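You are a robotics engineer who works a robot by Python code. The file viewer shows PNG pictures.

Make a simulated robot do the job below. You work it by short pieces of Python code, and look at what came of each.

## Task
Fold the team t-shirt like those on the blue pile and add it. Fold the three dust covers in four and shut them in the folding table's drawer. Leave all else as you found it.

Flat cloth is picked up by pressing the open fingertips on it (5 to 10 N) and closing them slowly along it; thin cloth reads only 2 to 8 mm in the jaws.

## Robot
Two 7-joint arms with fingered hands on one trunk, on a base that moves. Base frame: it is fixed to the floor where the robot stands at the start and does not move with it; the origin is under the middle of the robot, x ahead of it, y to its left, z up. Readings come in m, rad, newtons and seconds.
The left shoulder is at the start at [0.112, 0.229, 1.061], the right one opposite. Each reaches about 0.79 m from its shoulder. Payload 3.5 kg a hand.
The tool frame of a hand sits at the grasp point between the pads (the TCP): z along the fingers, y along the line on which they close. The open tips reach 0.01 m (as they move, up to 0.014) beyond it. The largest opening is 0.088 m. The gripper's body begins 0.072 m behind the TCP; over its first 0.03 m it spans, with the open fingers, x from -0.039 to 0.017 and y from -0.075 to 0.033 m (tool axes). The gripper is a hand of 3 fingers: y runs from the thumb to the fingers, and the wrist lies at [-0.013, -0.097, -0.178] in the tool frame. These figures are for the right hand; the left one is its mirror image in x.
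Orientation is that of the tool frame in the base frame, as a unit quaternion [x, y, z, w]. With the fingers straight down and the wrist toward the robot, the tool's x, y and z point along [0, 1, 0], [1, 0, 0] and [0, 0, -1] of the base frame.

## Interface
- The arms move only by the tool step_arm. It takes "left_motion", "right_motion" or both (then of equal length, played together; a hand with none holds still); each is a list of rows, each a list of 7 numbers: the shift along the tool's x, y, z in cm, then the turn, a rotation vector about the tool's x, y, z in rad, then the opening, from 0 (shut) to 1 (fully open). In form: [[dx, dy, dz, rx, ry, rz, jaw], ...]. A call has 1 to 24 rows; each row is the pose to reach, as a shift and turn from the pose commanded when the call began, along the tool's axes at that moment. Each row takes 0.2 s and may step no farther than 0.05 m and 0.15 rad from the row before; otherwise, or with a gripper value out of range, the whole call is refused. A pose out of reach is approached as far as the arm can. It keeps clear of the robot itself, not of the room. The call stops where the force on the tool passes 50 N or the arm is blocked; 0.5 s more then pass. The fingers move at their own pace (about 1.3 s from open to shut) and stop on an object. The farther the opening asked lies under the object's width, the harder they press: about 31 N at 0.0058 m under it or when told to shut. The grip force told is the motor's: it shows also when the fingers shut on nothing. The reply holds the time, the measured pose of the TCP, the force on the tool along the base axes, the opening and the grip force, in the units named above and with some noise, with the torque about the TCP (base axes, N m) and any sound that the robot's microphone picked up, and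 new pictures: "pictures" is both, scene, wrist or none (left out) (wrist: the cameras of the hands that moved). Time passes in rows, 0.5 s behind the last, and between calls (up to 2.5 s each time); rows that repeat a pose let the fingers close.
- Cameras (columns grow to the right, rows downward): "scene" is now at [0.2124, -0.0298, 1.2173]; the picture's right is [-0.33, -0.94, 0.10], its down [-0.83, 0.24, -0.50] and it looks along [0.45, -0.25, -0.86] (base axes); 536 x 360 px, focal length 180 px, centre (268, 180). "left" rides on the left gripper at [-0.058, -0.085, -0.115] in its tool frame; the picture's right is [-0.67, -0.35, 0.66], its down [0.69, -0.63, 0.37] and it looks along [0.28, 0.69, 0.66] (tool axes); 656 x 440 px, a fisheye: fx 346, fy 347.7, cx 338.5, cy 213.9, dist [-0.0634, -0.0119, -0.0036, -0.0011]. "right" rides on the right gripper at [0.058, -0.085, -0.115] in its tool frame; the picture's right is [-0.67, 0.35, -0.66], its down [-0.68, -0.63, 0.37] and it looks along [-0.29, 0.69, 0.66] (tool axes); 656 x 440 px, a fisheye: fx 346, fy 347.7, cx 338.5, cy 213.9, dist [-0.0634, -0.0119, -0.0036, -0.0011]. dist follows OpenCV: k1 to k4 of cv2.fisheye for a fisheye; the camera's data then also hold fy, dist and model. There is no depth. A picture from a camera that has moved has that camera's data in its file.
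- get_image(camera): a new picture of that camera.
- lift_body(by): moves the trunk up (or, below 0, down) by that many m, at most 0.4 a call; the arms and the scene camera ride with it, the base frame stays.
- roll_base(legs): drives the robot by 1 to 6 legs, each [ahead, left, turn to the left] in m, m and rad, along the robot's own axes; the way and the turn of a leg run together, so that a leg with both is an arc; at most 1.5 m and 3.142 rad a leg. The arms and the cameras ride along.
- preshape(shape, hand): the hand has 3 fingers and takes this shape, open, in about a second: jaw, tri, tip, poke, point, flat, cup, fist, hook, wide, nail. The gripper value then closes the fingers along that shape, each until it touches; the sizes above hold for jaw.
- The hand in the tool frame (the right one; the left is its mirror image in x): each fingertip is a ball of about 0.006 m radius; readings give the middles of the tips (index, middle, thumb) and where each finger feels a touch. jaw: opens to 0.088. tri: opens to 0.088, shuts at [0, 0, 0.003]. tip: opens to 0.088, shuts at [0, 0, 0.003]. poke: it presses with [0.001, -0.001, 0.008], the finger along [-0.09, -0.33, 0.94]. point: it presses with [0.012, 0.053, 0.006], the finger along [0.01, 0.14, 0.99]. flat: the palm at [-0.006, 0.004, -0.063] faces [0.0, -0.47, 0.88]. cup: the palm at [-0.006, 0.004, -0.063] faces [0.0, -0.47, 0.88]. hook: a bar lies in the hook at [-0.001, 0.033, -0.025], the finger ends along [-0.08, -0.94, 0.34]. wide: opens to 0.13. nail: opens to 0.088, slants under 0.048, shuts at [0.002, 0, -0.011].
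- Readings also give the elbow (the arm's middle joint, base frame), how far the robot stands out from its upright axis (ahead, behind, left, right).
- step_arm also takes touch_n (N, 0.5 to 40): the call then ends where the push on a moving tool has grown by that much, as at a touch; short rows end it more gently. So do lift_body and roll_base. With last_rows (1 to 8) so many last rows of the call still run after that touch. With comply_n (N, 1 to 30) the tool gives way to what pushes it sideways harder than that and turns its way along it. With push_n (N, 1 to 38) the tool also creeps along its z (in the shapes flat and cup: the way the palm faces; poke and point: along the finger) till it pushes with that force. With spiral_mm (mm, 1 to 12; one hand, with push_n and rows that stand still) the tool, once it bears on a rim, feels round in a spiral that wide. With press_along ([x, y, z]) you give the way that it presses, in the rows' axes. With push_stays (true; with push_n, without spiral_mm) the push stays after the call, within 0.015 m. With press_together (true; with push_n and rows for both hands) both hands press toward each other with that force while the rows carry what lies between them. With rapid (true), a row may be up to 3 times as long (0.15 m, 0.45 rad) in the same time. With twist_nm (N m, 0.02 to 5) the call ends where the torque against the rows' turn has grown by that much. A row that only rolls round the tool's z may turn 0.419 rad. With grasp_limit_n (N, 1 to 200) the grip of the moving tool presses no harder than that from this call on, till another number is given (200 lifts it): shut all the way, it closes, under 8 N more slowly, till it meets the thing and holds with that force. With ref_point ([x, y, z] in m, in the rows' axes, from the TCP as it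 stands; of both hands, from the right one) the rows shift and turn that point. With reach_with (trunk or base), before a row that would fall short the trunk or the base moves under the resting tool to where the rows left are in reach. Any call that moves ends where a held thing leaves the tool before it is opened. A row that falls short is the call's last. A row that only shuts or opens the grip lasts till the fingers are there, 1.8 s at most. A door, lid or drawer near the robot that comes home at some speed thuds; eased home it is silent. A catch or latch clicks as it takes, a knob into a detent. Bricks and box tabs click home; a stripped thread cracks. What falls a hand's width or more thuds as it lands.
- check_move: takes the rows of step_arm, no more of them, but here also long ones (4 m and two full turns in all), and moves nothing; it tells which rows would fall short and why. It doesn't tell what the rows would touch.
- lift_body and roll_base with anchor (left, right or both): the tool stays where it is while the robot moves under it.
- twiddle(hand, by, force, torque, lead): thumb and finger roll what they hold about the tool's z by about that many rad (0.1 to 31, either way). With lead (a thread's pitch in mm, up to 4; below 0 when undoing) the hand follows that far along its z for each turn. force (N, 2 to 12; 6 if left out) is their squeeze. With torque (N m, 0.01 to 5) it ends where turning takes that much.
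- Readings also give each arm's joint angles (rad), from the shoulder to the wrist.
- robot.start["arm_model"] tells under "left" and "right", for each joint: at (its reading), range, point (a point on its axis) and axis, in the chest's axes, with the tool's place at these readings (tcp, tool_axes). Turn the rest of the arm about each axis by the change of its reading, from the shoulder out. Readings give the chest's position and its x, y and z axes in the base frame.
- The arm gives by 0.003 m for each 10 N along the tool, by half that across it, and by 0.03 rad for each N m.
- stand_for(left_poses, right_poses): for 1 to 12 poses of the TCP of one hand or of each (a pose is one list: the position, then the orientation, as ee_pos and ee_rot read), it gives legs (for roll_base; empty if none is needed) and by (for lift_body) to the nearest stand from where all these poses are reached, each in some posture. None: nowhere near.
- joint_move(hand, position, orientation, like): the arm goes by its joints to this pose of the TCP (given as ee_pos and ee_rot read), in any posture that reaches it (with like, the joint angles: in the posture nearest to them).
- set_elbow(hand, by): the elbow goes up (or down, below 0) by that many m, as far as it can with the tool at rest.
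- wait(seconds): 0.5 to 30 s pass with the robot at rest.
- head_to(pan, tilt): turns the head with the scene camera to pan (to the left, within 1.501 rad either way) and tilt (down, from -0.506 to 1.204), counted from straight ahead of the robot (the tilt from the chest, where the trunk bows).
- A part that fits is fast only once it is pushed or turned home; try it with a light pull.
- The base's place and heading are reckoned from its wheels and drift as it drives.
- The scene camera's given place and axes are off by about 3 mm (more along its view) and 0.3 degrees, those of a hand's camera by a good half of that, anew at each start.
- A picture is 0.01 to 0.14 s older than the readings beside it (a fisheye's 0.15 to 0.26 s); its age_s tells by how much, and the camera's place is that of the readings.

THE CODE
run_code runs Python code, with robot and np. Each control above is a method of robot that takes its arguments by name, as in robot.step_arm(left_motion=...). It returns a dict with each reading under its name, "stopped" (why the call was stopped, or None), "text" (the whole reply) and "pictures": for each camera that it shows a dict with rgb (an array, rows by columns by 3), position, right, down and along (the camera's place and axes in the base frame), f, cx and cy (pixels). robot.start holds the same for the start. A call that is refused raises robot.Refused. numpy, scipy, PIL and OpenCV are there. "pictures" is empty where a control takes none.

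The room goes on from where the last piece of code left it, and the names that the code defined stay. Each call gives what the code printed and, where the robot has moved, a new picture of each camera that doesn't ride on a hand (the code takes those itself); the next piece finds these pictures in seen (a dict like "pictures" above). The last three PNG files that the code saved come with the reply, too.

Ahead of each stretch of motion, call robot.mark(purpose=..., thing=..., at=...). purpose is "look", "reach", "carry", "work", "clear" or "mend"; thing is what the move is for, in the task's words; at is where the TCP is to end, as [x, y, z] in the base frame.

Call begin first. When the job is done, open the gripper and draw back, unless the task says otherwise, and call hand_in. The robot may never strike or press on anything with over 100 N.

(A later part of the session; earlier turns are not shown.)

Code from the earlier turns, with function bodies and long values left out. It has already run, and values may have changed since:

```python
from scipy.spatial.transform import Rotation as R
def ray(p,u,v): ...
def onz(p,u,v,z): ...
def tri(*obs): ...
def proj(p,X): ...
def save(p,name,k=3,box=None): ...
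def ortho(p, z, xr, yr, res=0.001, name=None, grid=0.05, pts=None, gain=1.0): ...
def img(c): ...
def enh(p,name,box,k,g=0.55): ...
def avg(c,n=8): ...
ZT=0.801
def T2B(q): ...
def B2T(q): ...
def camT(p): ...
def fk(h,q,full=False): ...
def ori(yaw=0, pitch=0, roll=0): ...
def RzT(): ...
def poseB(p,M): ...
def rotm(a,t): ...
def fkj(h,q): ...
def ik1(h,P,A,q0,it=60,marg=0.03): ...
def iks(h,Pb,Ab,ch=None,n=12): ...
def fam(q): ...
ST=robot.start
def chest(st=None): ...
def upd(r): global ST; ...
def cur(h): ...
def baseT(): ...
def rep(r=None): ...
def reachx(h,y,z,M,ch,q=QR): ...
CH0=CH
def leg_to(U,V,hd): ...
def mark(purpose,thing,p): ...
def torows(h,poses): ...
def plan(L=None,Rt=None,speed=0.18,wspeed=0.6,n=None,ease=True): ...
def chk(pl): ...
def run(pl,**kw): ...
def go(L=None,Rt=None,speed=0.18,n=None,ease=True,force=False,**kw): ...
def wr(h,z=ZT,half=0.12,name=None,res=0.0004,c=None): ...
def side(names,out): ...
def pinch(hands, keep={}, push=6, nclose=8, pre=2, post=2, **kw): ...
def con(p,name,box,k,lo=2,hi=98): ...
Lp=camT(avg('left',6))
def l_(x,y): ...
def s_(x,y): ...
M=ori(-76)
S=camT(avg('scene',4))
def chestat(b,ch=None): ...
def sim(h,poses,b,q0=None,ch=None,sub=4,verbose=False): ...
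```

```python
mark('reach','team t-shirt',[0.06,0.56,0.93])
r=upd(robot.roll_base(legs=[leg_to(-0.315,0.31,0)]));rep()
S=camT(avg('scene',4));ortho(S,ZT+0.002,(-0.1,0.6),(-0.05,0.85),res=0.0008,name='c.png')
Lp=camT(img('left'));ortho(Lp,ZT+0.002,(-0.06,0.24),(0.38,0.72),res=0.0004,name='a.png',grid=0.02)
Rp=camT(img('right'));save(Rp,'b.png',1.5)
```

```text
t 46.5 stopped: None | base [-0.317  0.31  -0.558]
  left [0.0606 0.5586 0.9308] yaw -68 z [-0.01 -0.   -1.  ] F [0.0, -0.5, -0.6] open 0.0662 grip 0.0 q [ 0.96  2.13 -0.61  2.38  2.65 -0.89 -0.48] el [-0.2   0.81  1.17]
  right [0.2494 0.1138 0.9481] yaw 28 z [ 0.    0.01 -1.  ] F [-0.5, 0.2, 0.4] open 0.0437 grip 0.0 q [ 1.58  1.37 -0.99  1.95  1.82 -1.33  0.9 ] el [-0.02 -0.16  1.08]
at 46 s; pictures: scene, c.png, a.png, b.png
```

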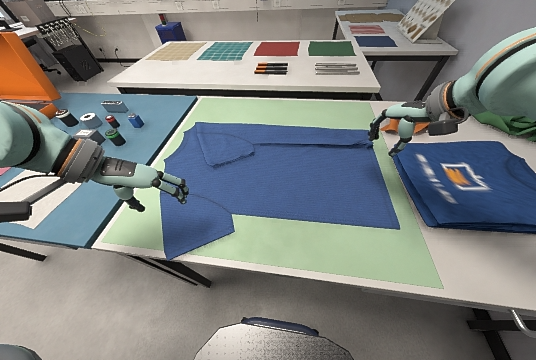

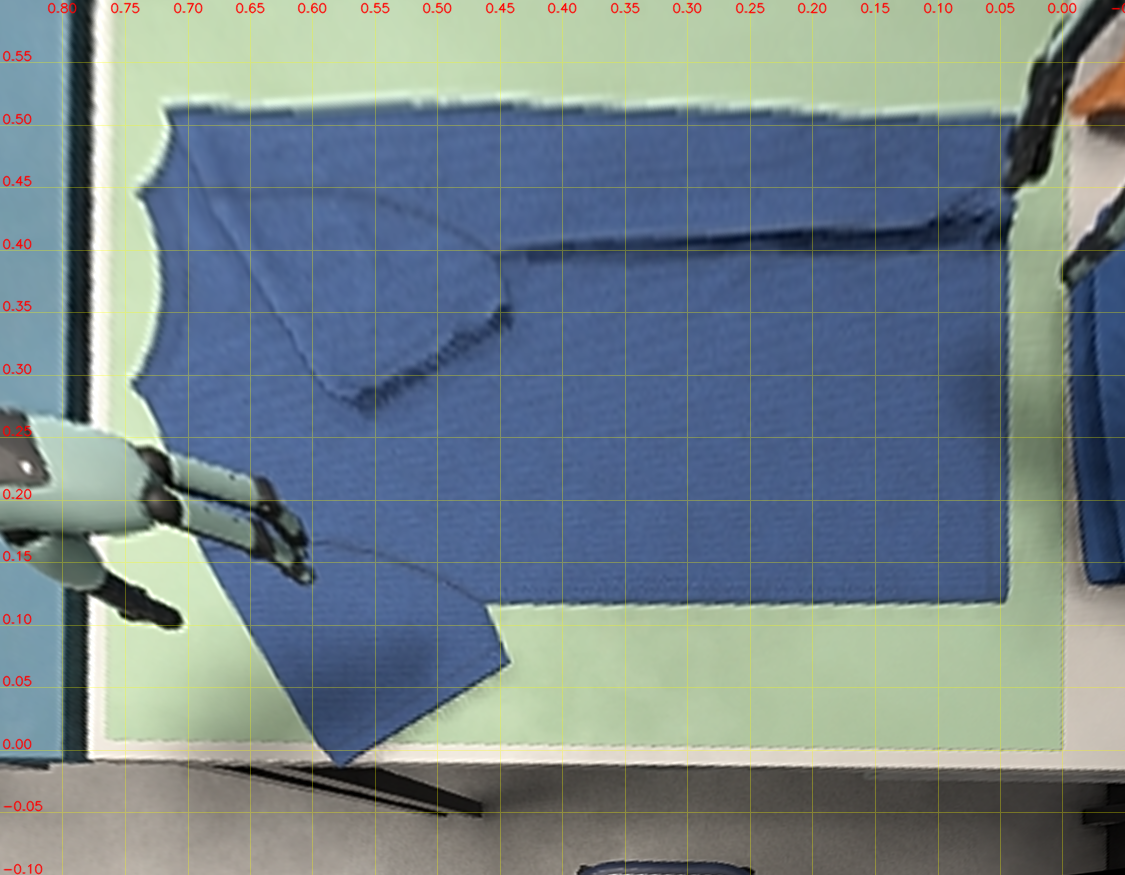

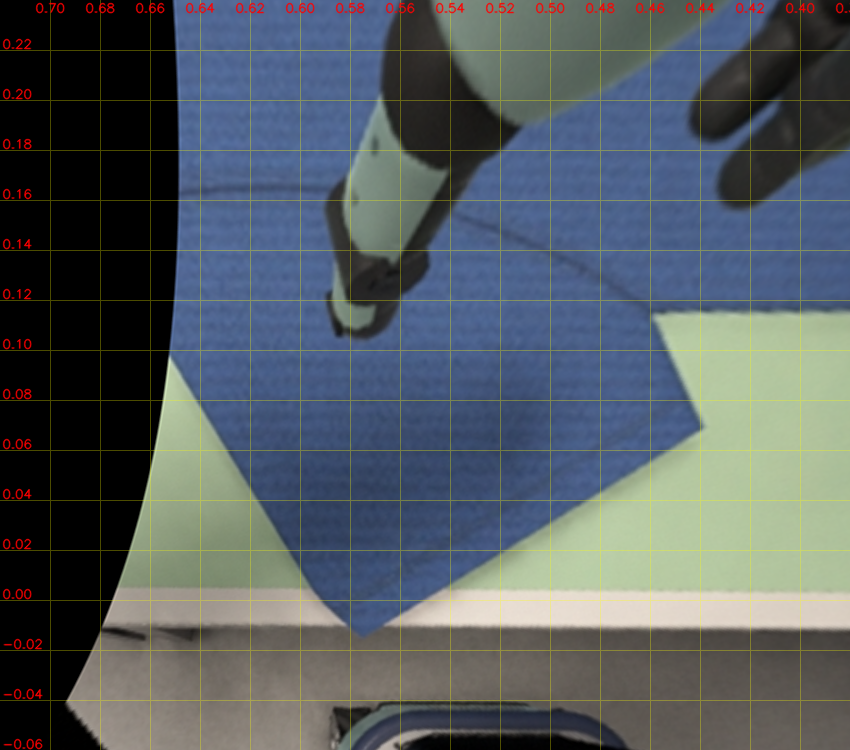

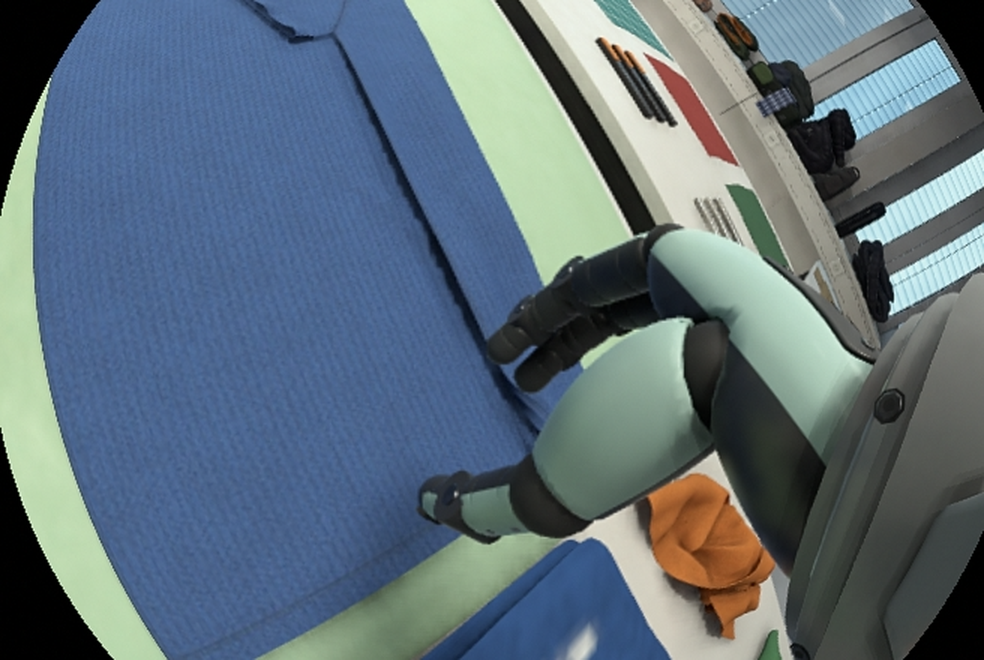

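```python
mark('reach','team t-shirt',[0.031,0.527,0.812])
r=go([([0.035,0.535,0.87],ori(-66),0.5),([0.031,0.527,0.835],ori(-66),0.45),([0.031,0.527,0.8145],)],[([0.15,0.085,0.89],ori(75),0.45),([0.13,0.078,0.84],ori(90),0.45),([0.129,0.078,0.8145],)],speed=0.15);rep()
wr('left',name='t1.jpg',half=0.08,res=0.0003);wr('right',name='t2.jpg',half=0.08,res=0.0003);side(['t1.jpg','t2.jpg'],'a.png')
```

```text
Traceback (most recent call last):
  File "code29", line 3, in <module>
    r=go([([0.035,0.535,0.87],ori(-66),0.5),([0.031,0.527,0.835],ori(-66),0.45),([0.031,0.527,0.8145],)],[([0.15,0.085,0.89],ori(75),0.45),([0.13,0.078,0.84],ori(90),0.45),([0.129,0.078,0.8145],)],speed=0.15);rep()
  File "code14", line 47, in go
    if 'short' in t and not force: raise RuntimeError(t)
                                   ^^^^^^^^^^^^^^^^^^^^^
RuntimeError: left hand would fall short: row 9 (row 9: joint 4, 5 at its end (1 is at the shoulder); short by 0.017 m and 0.017 rad; another posture of the arm reaches the last pose; with reach_with the robot looks for a place from which the rows are in reach)
at 46 s; pictures: scene
```

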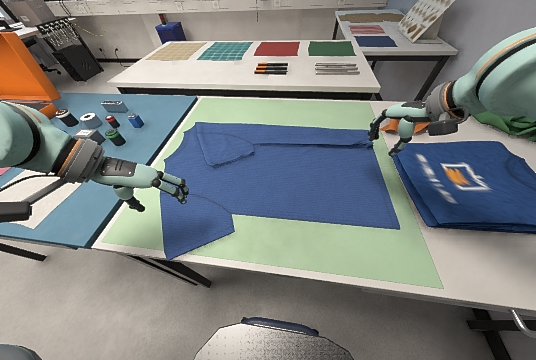

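```python
for yaw,roll in((-72,0),(-78,0),(-85,0),(-66,-8),(-72,-8),(-66,-14)):
    M=ori(yaw,0,roll)
    pl=plan([([0.035,0.535,0.87],M,0.5),([0.031,0.527,0.835],M,0.45),([0.031,0.527,0.809],),([0.06,0.53,0.87],),([0.22,0.53,0.98],ori(-82,0,10)),([0.36,0.53,0.91],ori(-88,0,20)),([0.42,0.53,0.83],ori(-88,0,25))],speed=0.25)
    print(yaw,roll,chk(pl)[:200])
```

```text
-72 0 every row is in reach
-78 0 every row is in reach
-85 0 every row is in reach
-66 -8 every row is in reach
-72 -8 every row is in reach
-66 -14 every row is in reach
at 46 s; pictures: scene
```

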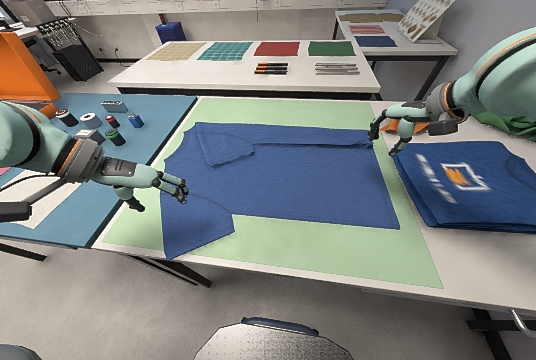

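```python
mark('reach','team t-shirt',[0.034,0.528,0.812])
M=ori(-75,0,-2)
r=go([([0.038,0.535,0.87],M,0.5),([0.034,0.528,0.835],M,0.45),([0.034,0.528,0.8145],)],[([0.15,0.085,0.89],ori(75),0.45),([0.13,0.078,0.84],ori(90),0.45),([0.129,0.078,0.8145],)],speed=0.15);rep()
wr('left',name='t1.jpg',half=0.08,res=0.0003);wr('right',name='t2.jpg',half=0.08,res=0.0003);side(['t1.jpg','t2.jpg'],'a.png')
```

```text
t 49.0 stopped: None | base [-0.317  0.31  -0.558]
  left [0.0341 0.5293 0.8148] yaw -75 z [-0.03 -0.01 -1.  ] F [0.0, 0.1, -0.7] open 0.04 grip 0.1 q [ 0.74  1.82 -0.7   2.48  2.05 -0.73 -0.31] el [-0.14  0.84  1.1 ]
  right [0.128  0.0783 0.8137] yaw 90 z [ 0.  0. -1.] F [-1.4, 0.2, 0.4] open 0.0403 grip 0.0 q [ 1.02  1.48 -0.8   2.04  2.35 -1.21 -0.61] el [-0.08 -0.2   1.02]
  >> left joints allow a turn about the tool's z of: [3.491, 0.0]
  >> right joints allow a turn about the tool's z of: [2.269, -1.222]
at 49 s; pictures: scene, a.png
```

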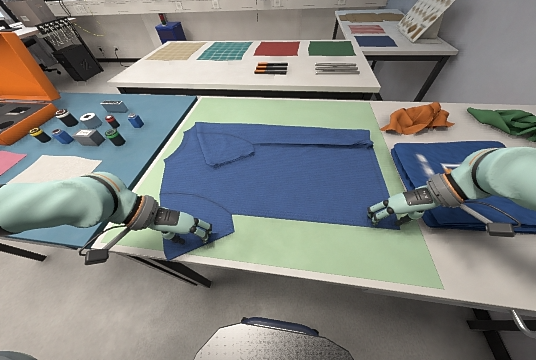

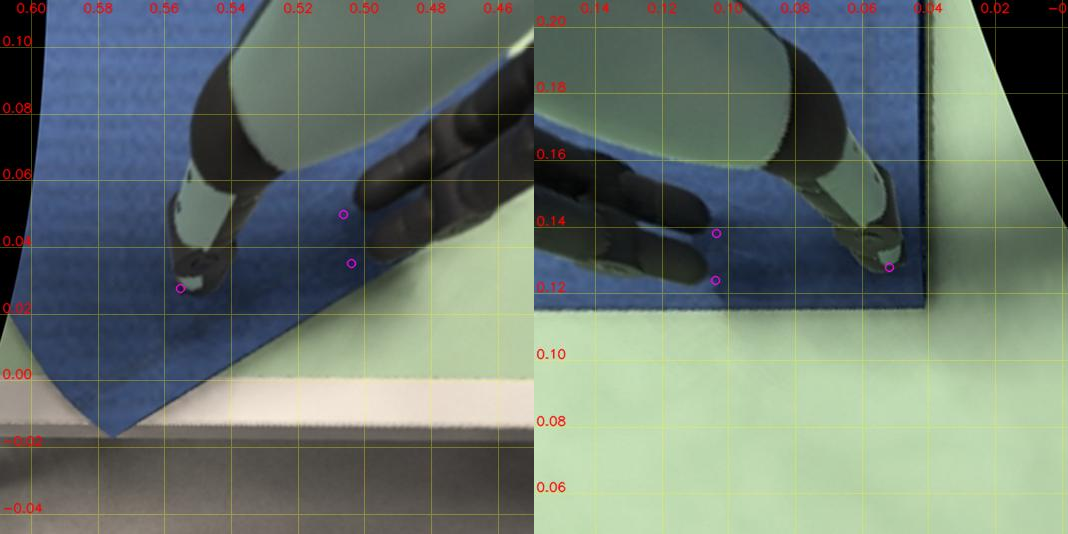

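```python
mark('work','team t-shirt',[0.034,0.528,0.811])
r=pinch(['left','right'],{'left':0,'right':0.85},pre=3,nclose=7);rep()
print(ST['left_fingertips'],ST['right_fingertips'])
con(img('left'),'t1.jpg',(220,100,560,440),2);con(img('right'),'t2.jpg',(96,100,436,440),2);side(['t1.jpg','t2.jpg'],'a.png')
if ST['left_opening']>0.002 and ST['right_opening']>0.002:
    mark('work','team t-shirt',[0.2,0.53,0.975])
    vr=cur('right')[0][1]
    r=go([([0.055,0.53,0.885],ori(-78)),([0.12,0.531,0.95],ori(-80,0,4)),([0.2,0.532,0.975],ori(-84,0,8))],[([0.137,vr,0.85],),([0.168,vr,0.885],),([0.21,vr,0.9],)],speed=0.13);rep()
    save(img('scene'),'b.png',4,(80,90,460,290))
    con(img('left'),'t1.jpg',(0,0,656,440),1);con(img('right'),'t2.jpg',(0,0,656,440),1);side(['t1.jpg','t2.jpg'],'c.png')
```

```text
t 51.9 stopped: None | base [-0.317  0.31  -0.558]
  left [0.0319 0.5275 0.8106] yaw -75 z [-0.03 -0.01 -1.  ] F [0.4, -0.8, 6.7] open 0.0081 grip 31.5 q [ 0.74  1.81 -0.71  2.48  2.02 -0.73 -0.3 ] el [-0.14  0.84  1.09]
  right [0.1277 0.0929 0.8113] yaw 90 z [ 0.    0.01 -1.  ] F [-0.3, 0.2, 7.1] open 0.0048 grip 31.0 q [ 1.04  1.44 -0.82  2.04  2.3  -1.2  -0.56] el [-0.07 -0.2   1.02]
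  >> left joints allow a turn about the tool's z of: [3.491, 0.0]
  >> right joints allow a turn about the tool's z of: [2.094, -4.014]
[[-0.0047, 0.0108, 0.0027], [0.0078, 0.0079, 0.0018], [-0.0025, -0.0022, -0.0009]] [[0.0043, 0.0087, 0.0038], [-0.0116, 0.0048, 0.0015], [0.0, -0.0002, -0.0017]]
t 54.9 stopped: None | base [-0.317  0.31  -0.558]
  left [0.2016 0.5293 0.9747] yaw -84 z [ 0.13  0.01 -0.99] F [-1.4, -0.5, -0.4] open 0.0 grip 30.7 q [ 1.34  1.41 -0.62  1.85  2.48 -1.57 -0.24] el [-0.03  0.8   1.06]
  right [0.2092 0.0948 0.8969] yaw 90 z [ 0.  0. -1.] F [-0.7, -0.1, -0.5] open 0.0024 grip 30.7 q [ 1.35  1.3  -0.84  1.71  2.52 -1.54 -0.44] el [-0.02 -0.16  1.04]
  >> left joints allow a turn about the tool's z of: [0.524, -2.269]
  >> right joints allow a turn about the tool's z of: [2.443, -0.524]
at 56 s; pictures: scene, a.png, b.png, c.png
```

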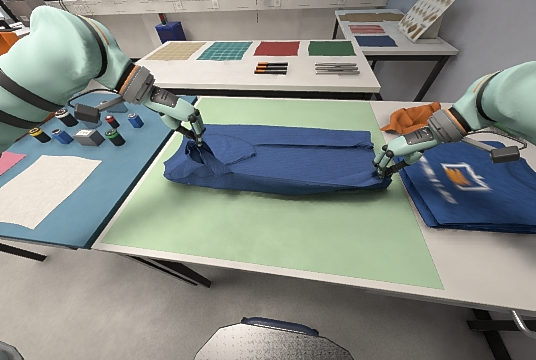

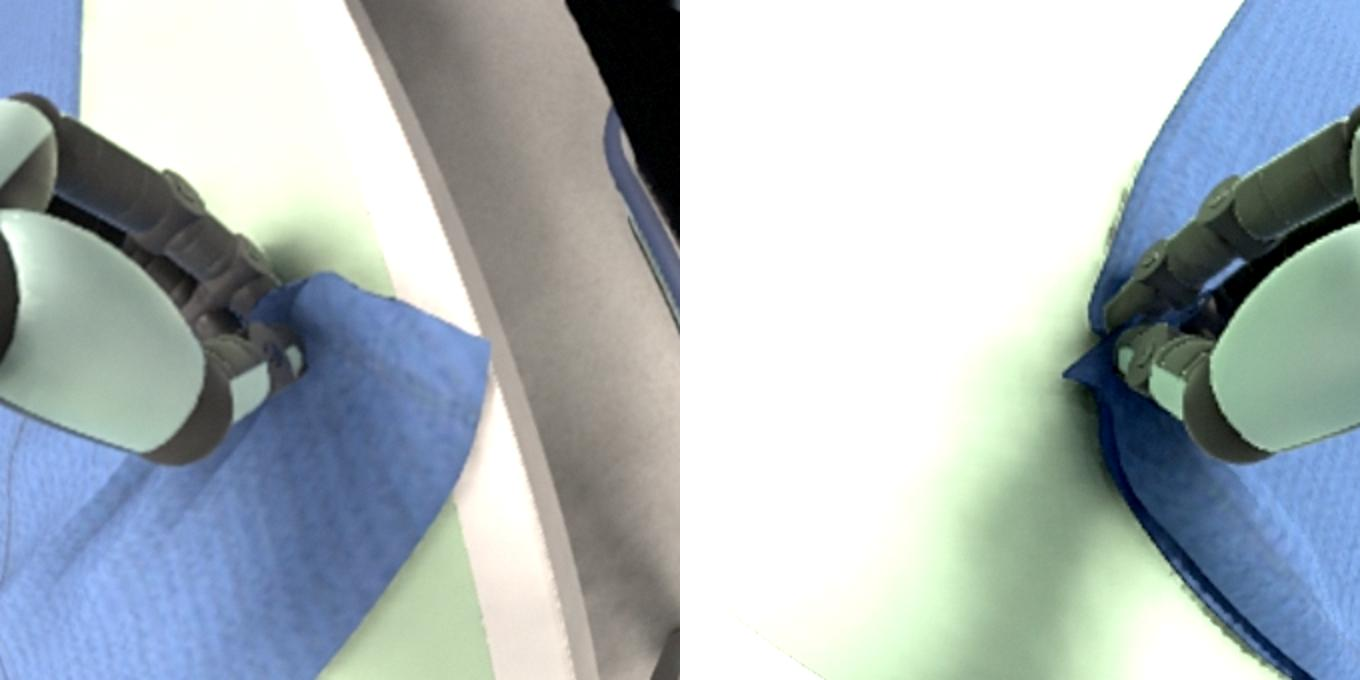

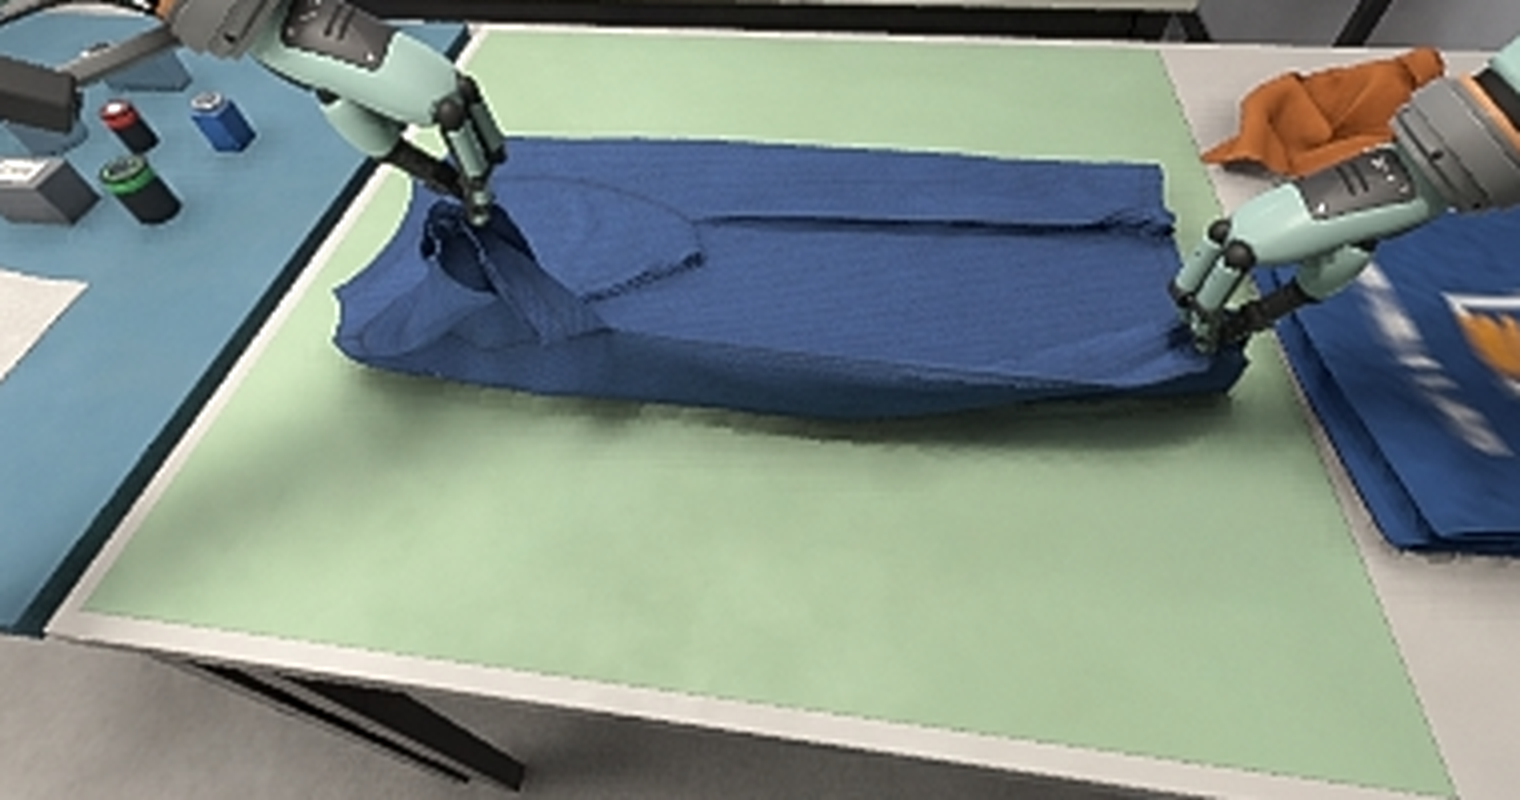

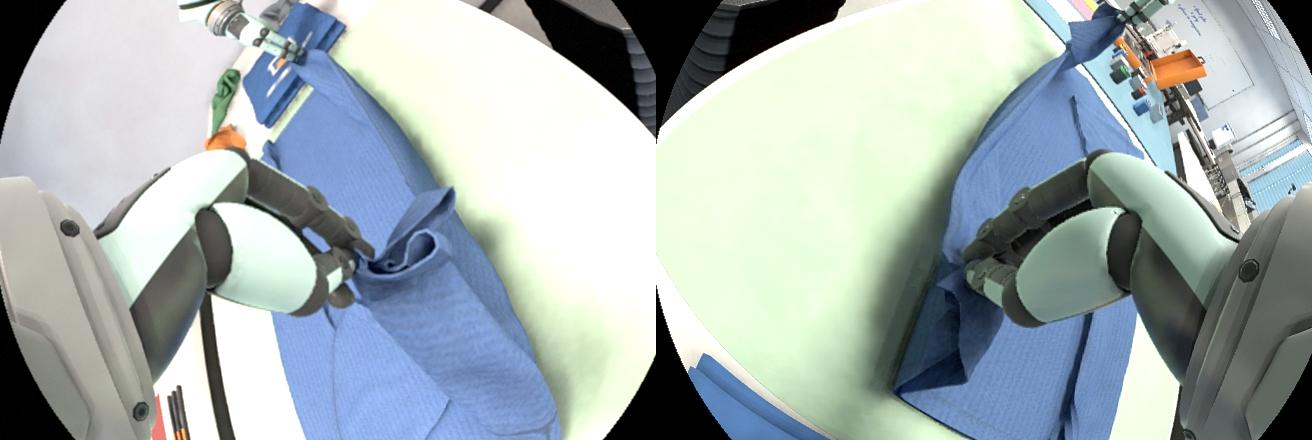

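```python
mark('work','team t-shirt',[0.412,0.532,0.835])
r=go([([0.29,0.533,0.96],ori(-87,0,14)),([0.365,0.534,0.905],ori(-88,0,20)),([0.41,0.534,0.835],ori(-88,0,25))],[([0.26,0.091,0.888],),([0.298,0.089,0.862],),([0.318,0.088,0.826],)],speed=0.12);rep()
S=camT(avg('scene',4));con(S,'b.png',(140,105,420,225),5.5);ortho(S,ZT+0.006,(0.1,0.6),(-0.05,0.85),res=0.0008,name='a.png')
con(img('left'),'t1.jpg',(0,0,656,440),1.1);con(img('right'),'t2.jpg',(0,0,656,440),1.1);side(['t1.jpg','t2.jpg'],'c.png')
```

```text
t 58.7 stopped: None | base [-0.317  0.31  -0.558]
  left [0.412  0.5368 0.8326] yaw -88 z [ 0.42  0.01 -0.91] F [-0.5, -0.4, 0.3] open 0.0 grip 31.6 q [ 1.34  0.82 -0.6   0.96  2.01 -1.41 -1.07] el [0.06 0.68 0.96]
  right [0.321  0.0874 0.8258] yaw 90 z [ 0.  0. -1.] F [0.4, -0.1, 0.1] open 0.0024 grip 30.7 q [ 1.42  0.93 -0.88  1.04  2.45 -1.7  -0.72] el [ 0.05 -0.09  0.99]
  >> left joints allow a turn about the tool's z of: [0.524, -3.665]
  >> right joints allow a turn about the tool's z of: [3.491, -0.524]
at 59 s; pictures: scene, b.png, a.png, c.png
```

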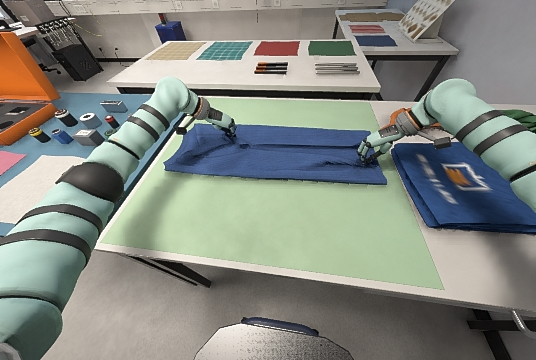

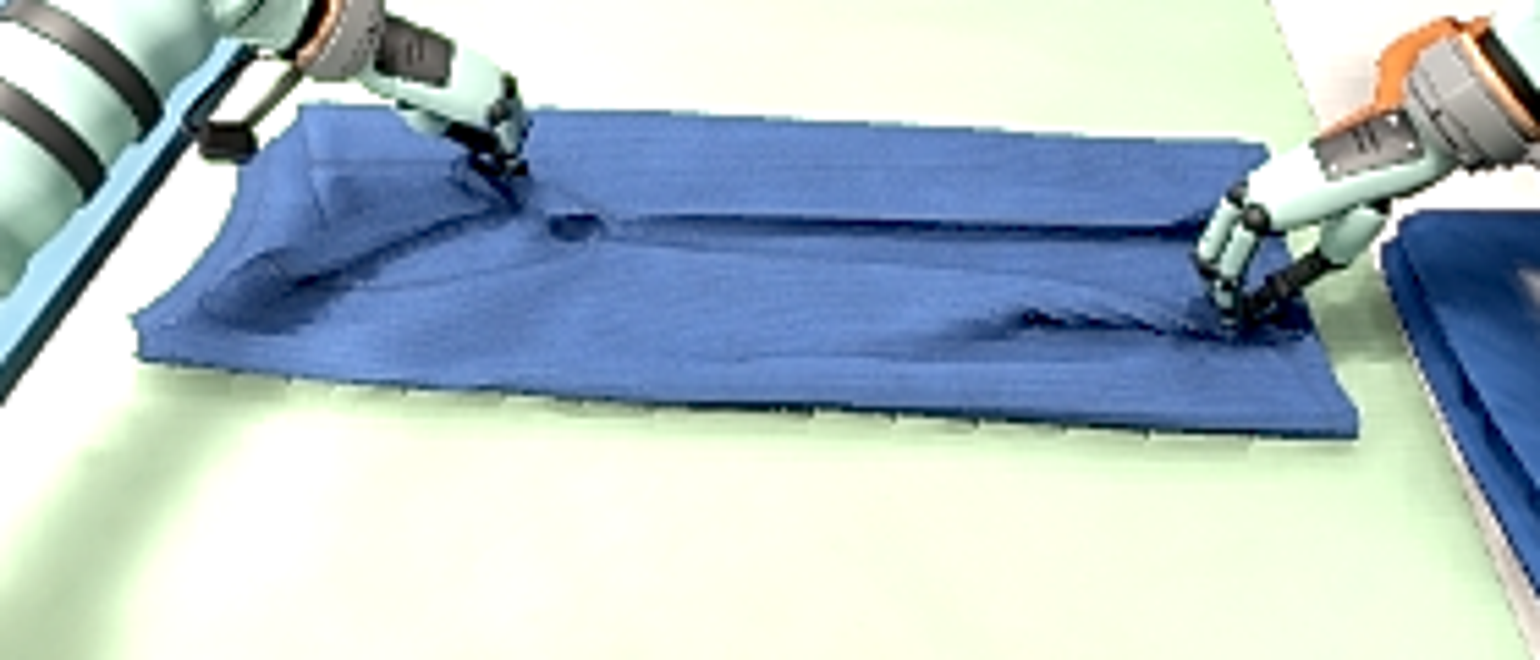

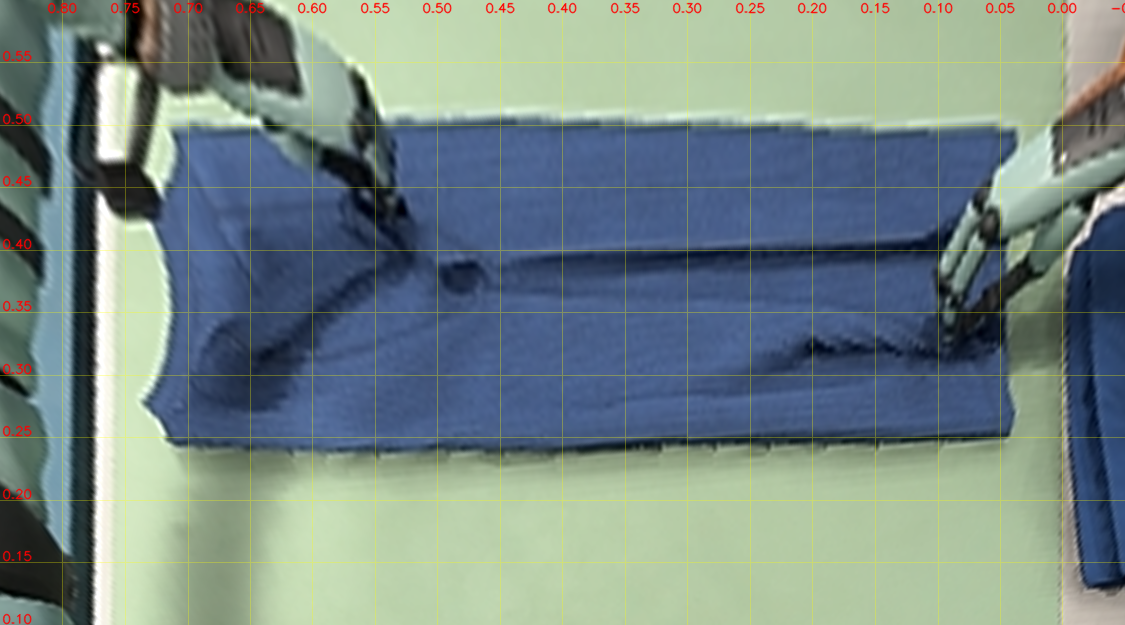

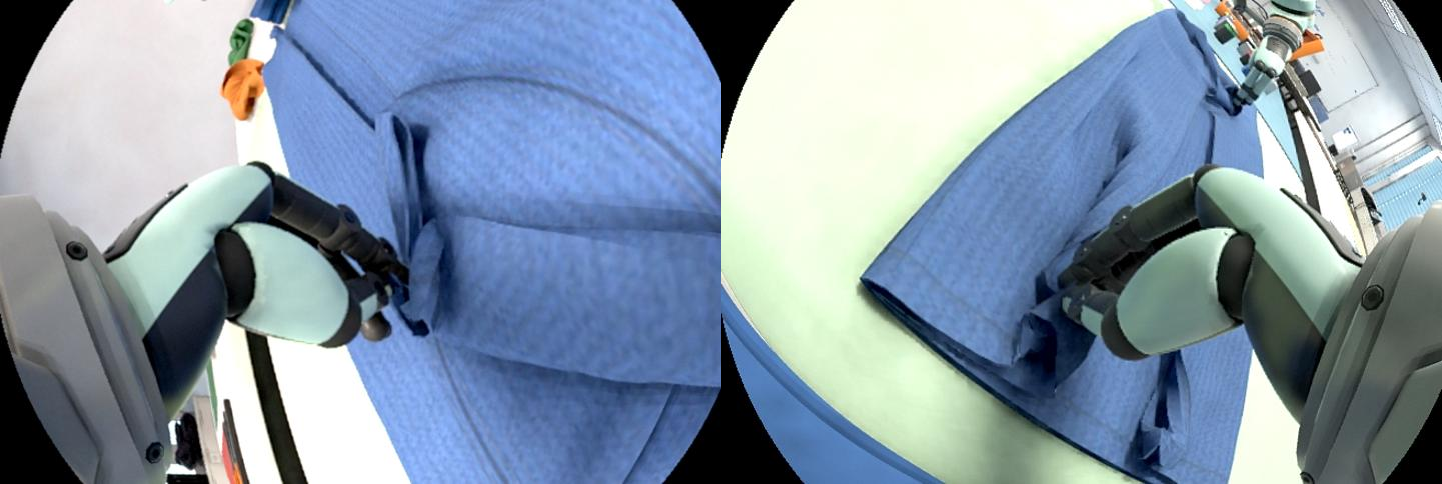

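```python
mark('work','team t-shirt',[0.385,0.54,0.833])
r=go([([0.385,0.538,0.875],),([0.36,0.54,0.88],),([0.382,0.545,0.833],)],[([0.285,0.085,0.858],),([0.262,0.083,0.858],),([0.283,0.08,0.825],)],speed=0.09);rep()
S=camT(avg('scene',4));con(S,'b.png',(140,105,420,225),5.5);ortho(S,ZT+0.006,(0.1,0.6),(-0.05,0.85),res=0.0008,name='a.png')
con(img('left'),'t1.jpg',(0,0,656,440),1.1);con(img('right'),'t2.jpg',(0,0,656,440),1.1);side(['t1.jpg','t2.jpg'],'c.png')
```

```text
t 61.1 stopped: None | base [-0.317  0.31  -0.558]
  left [0.3822 0.5451 0.8324] yaw -88 z [ 0.42  0.01 -0.91] F [0.2, -0.3, 0.3] open 0.0 grip 31.0 q [ 1.25  0.93 -0.61  1.18  2.03 -1.37 -0.99] el [0.04 0.72 0.96]
  right [0.2807 0.0795 0.825 ] yaw 90 z [ 0.  0. -1.] F [-1.0, 0.7, 1.1] open 0.0024 grip 31.4 q [ 1.33  1.07 -0.88  1.31  2.45 -1.6  -0.67] el [ 0.02 -0.12  0.99]
  >> left joints allow a turn about the tool's z of: [3.142, -3.84]
  >> right joints allow a turn about the tool's z of: [2.793, -0.873]
at 67 s; pictures: scene, b.png, a.png, c.png
```

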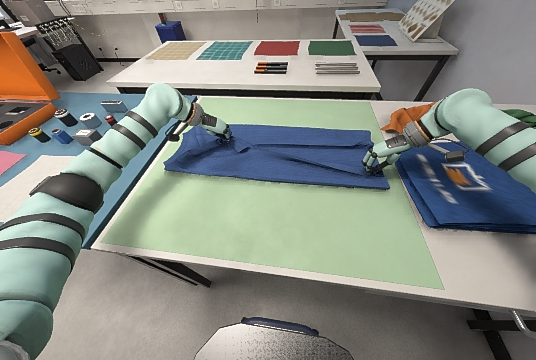

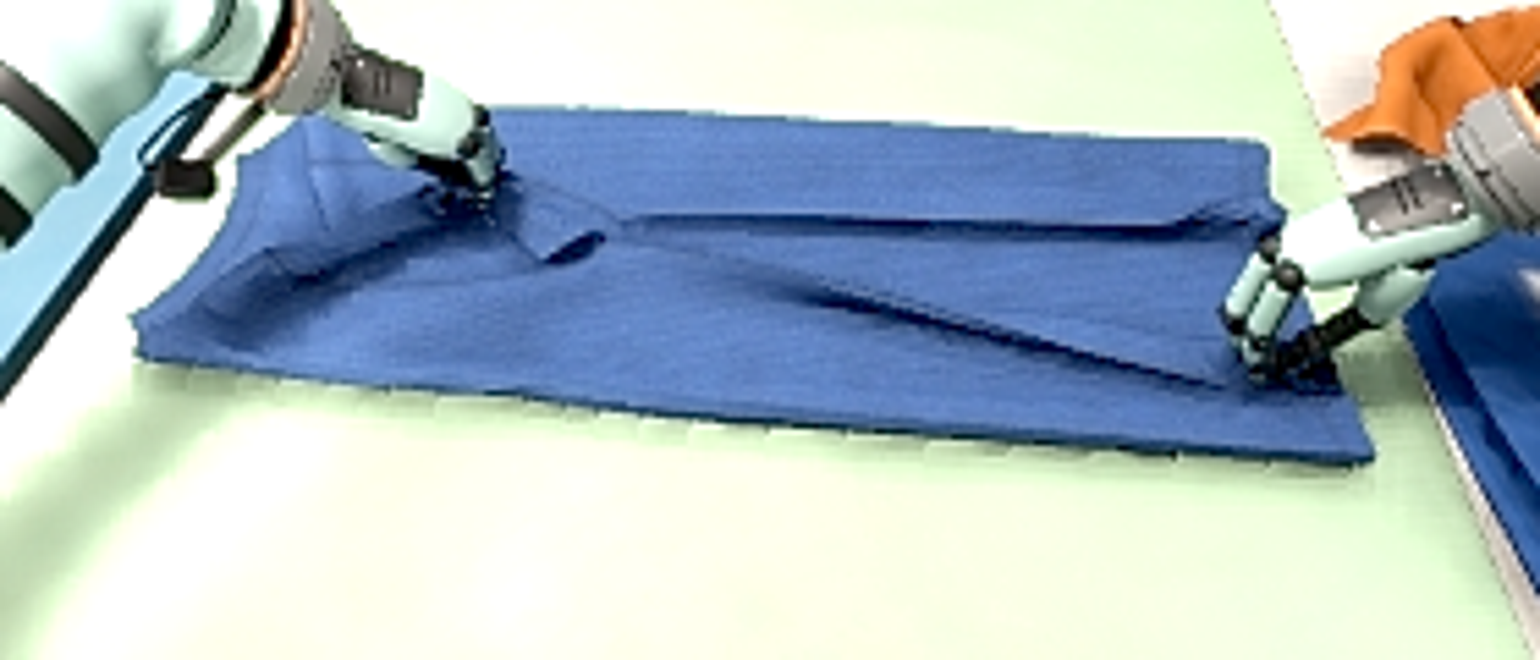

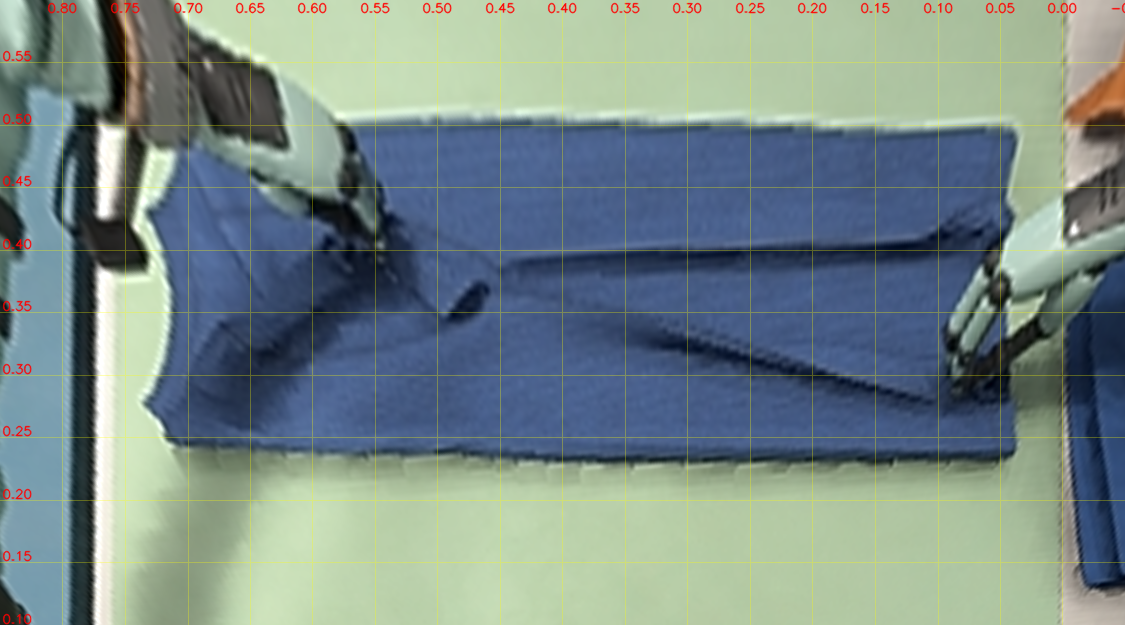

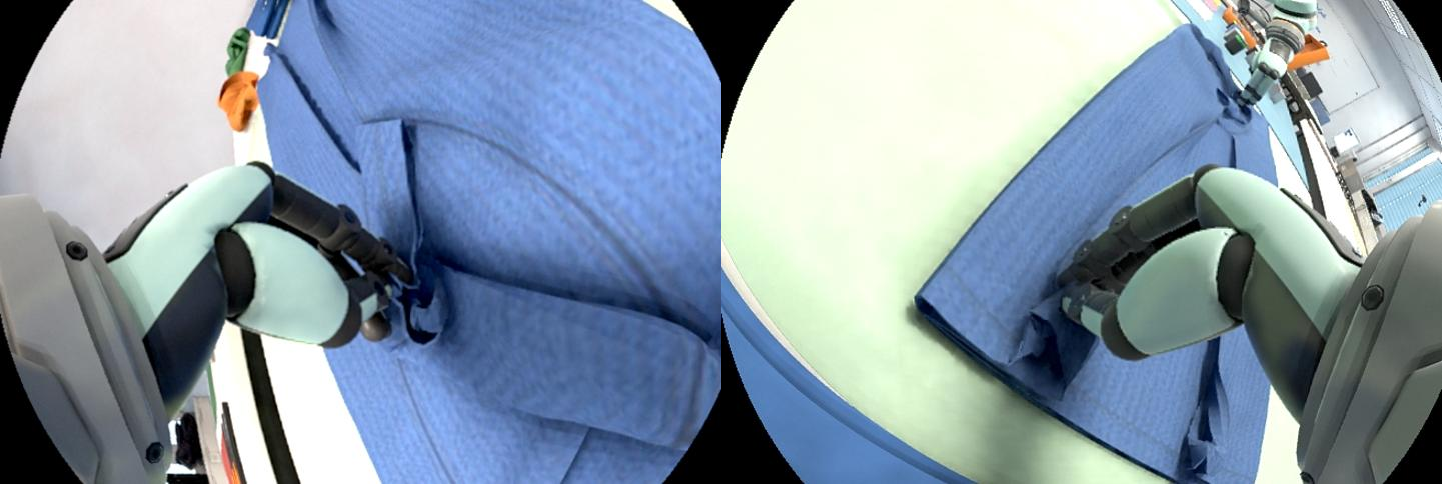

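```python
mark('clear','team t-shirt',[0.39,0.56,0.93])
r=go([([0.395,0.552,0.83],),([0.398,0.556,0.83],None,0.5),([0.40,0.565,0.86],None,0.6),([0.37,0.60,0.94],ori(-80,0,10))],[([0.302,0.078,0.823],),([0.304,0.068,0.823],None,0.5),([0.305,0.062,0.855],None,0.6),([0.28,0.05,0.94],ori(80))],speed=0.05,n=16,ease=False);rep()
S=camT(avg('scene',4));con(S,'b.png',(140,105,420,225),5.5);ortho(S,ZT+0.006,(0.1,0.6),(-0.05,0.85),res=0.0008,name='a.png')
con(img('left'),'t1.jpg',(0,0,656,440),1.1);con(img('right'),'t2.jpg',(0,0,656,440),1.1);side(['t1.jpg','t2.jpg'],'c.png')
```

```text
t 71.0 stopped: None | base [-0.317  0.31  -0.558]
  left [0.368  0.598  0.9402] yaw -80 z [ 0.18  0.03 -0.98] F [0.1, 0.4, 0.7] open 0.0544 grip 0.0 q [ 1.53  1.02 -0.66  0.95  2.34 -1.82 -0.62] el [0.05 0.72 1.03]
  right [0.28   0.0494 0.9404] yaw 80 z [ 0. -0. -1.] F [-0.4, 0.3, -0.8] open 0.0524 grip 0.0 q [ 1.53  1.24 -0.89  1.35  2.58 -1.7  -0.41] el [ 0.01 -0.14  1.06]
  >> left joints allow a turn about the tool's z of: [0.349, -2.793]
  >> right joints allow a turn about the tool's z of: [3.316, -0.524]
at 71 s; pictures: scene, b.png, a.png, c.png
```

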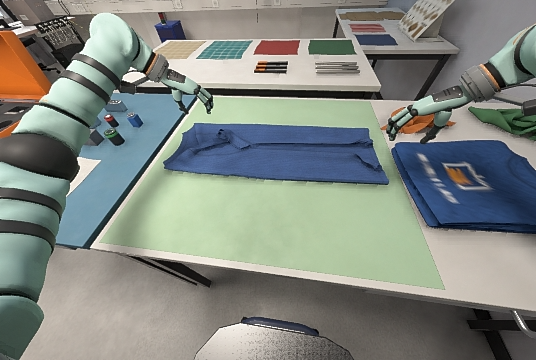

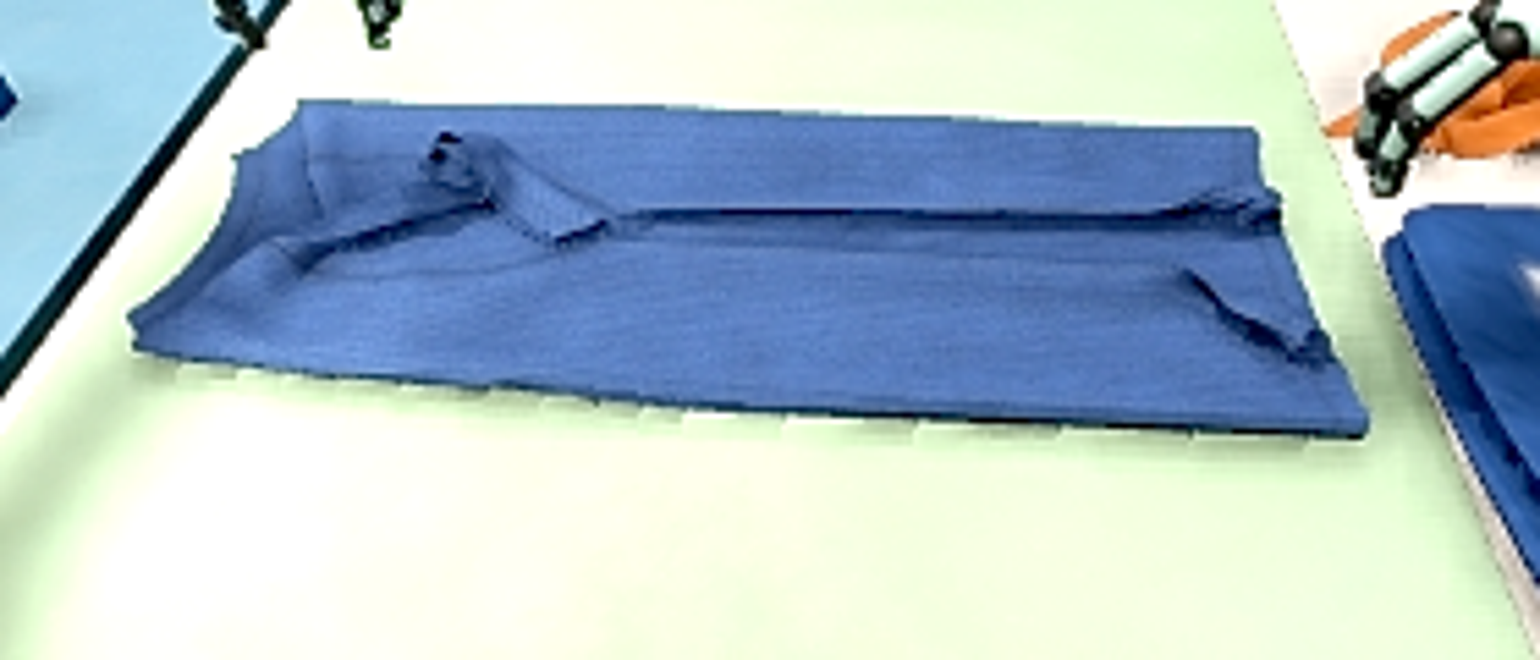

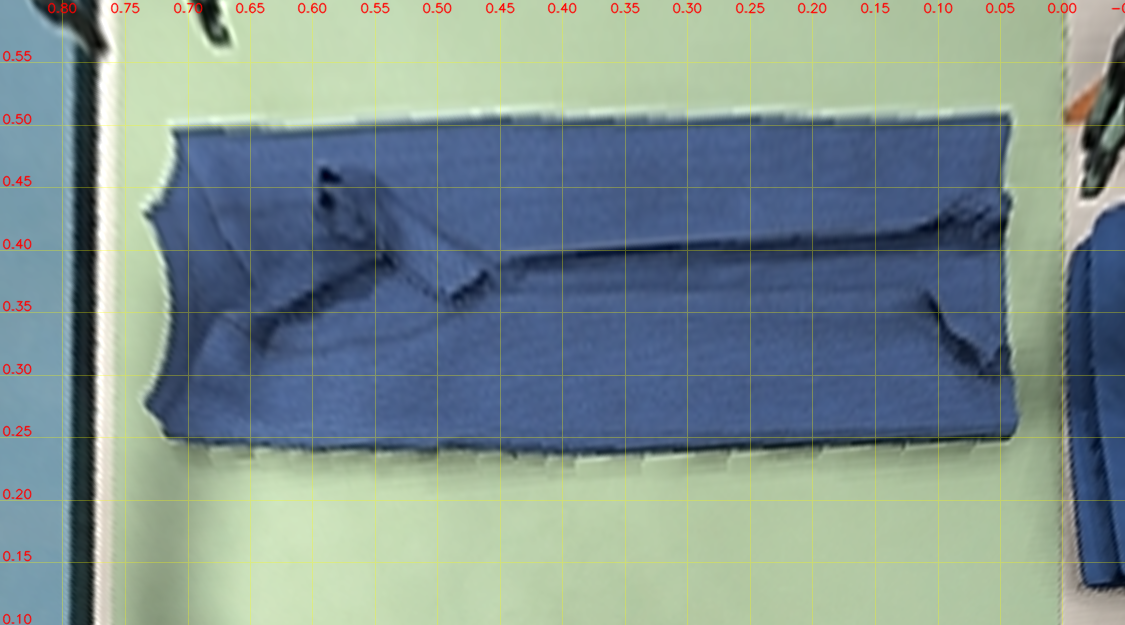

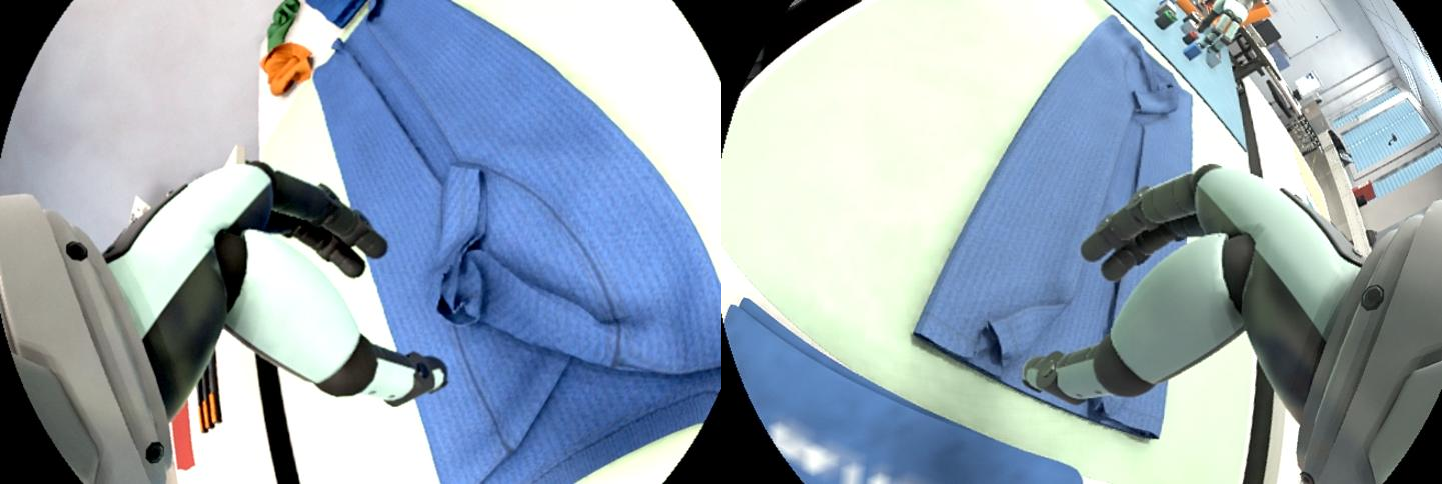

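```python
Lp=camT(avg('left',6));Rp=camT(avg('right',6));S=camT(avg('scene',8))
con(Lp,'a.png',(370,120,610,360),4.5);con(S,'b.png',(180,115,270,175),13);con(Rp,'c.png',(190,220,400,420),5)
```

```text
at 71 s; pictures: a.png, b.png, c.png
```

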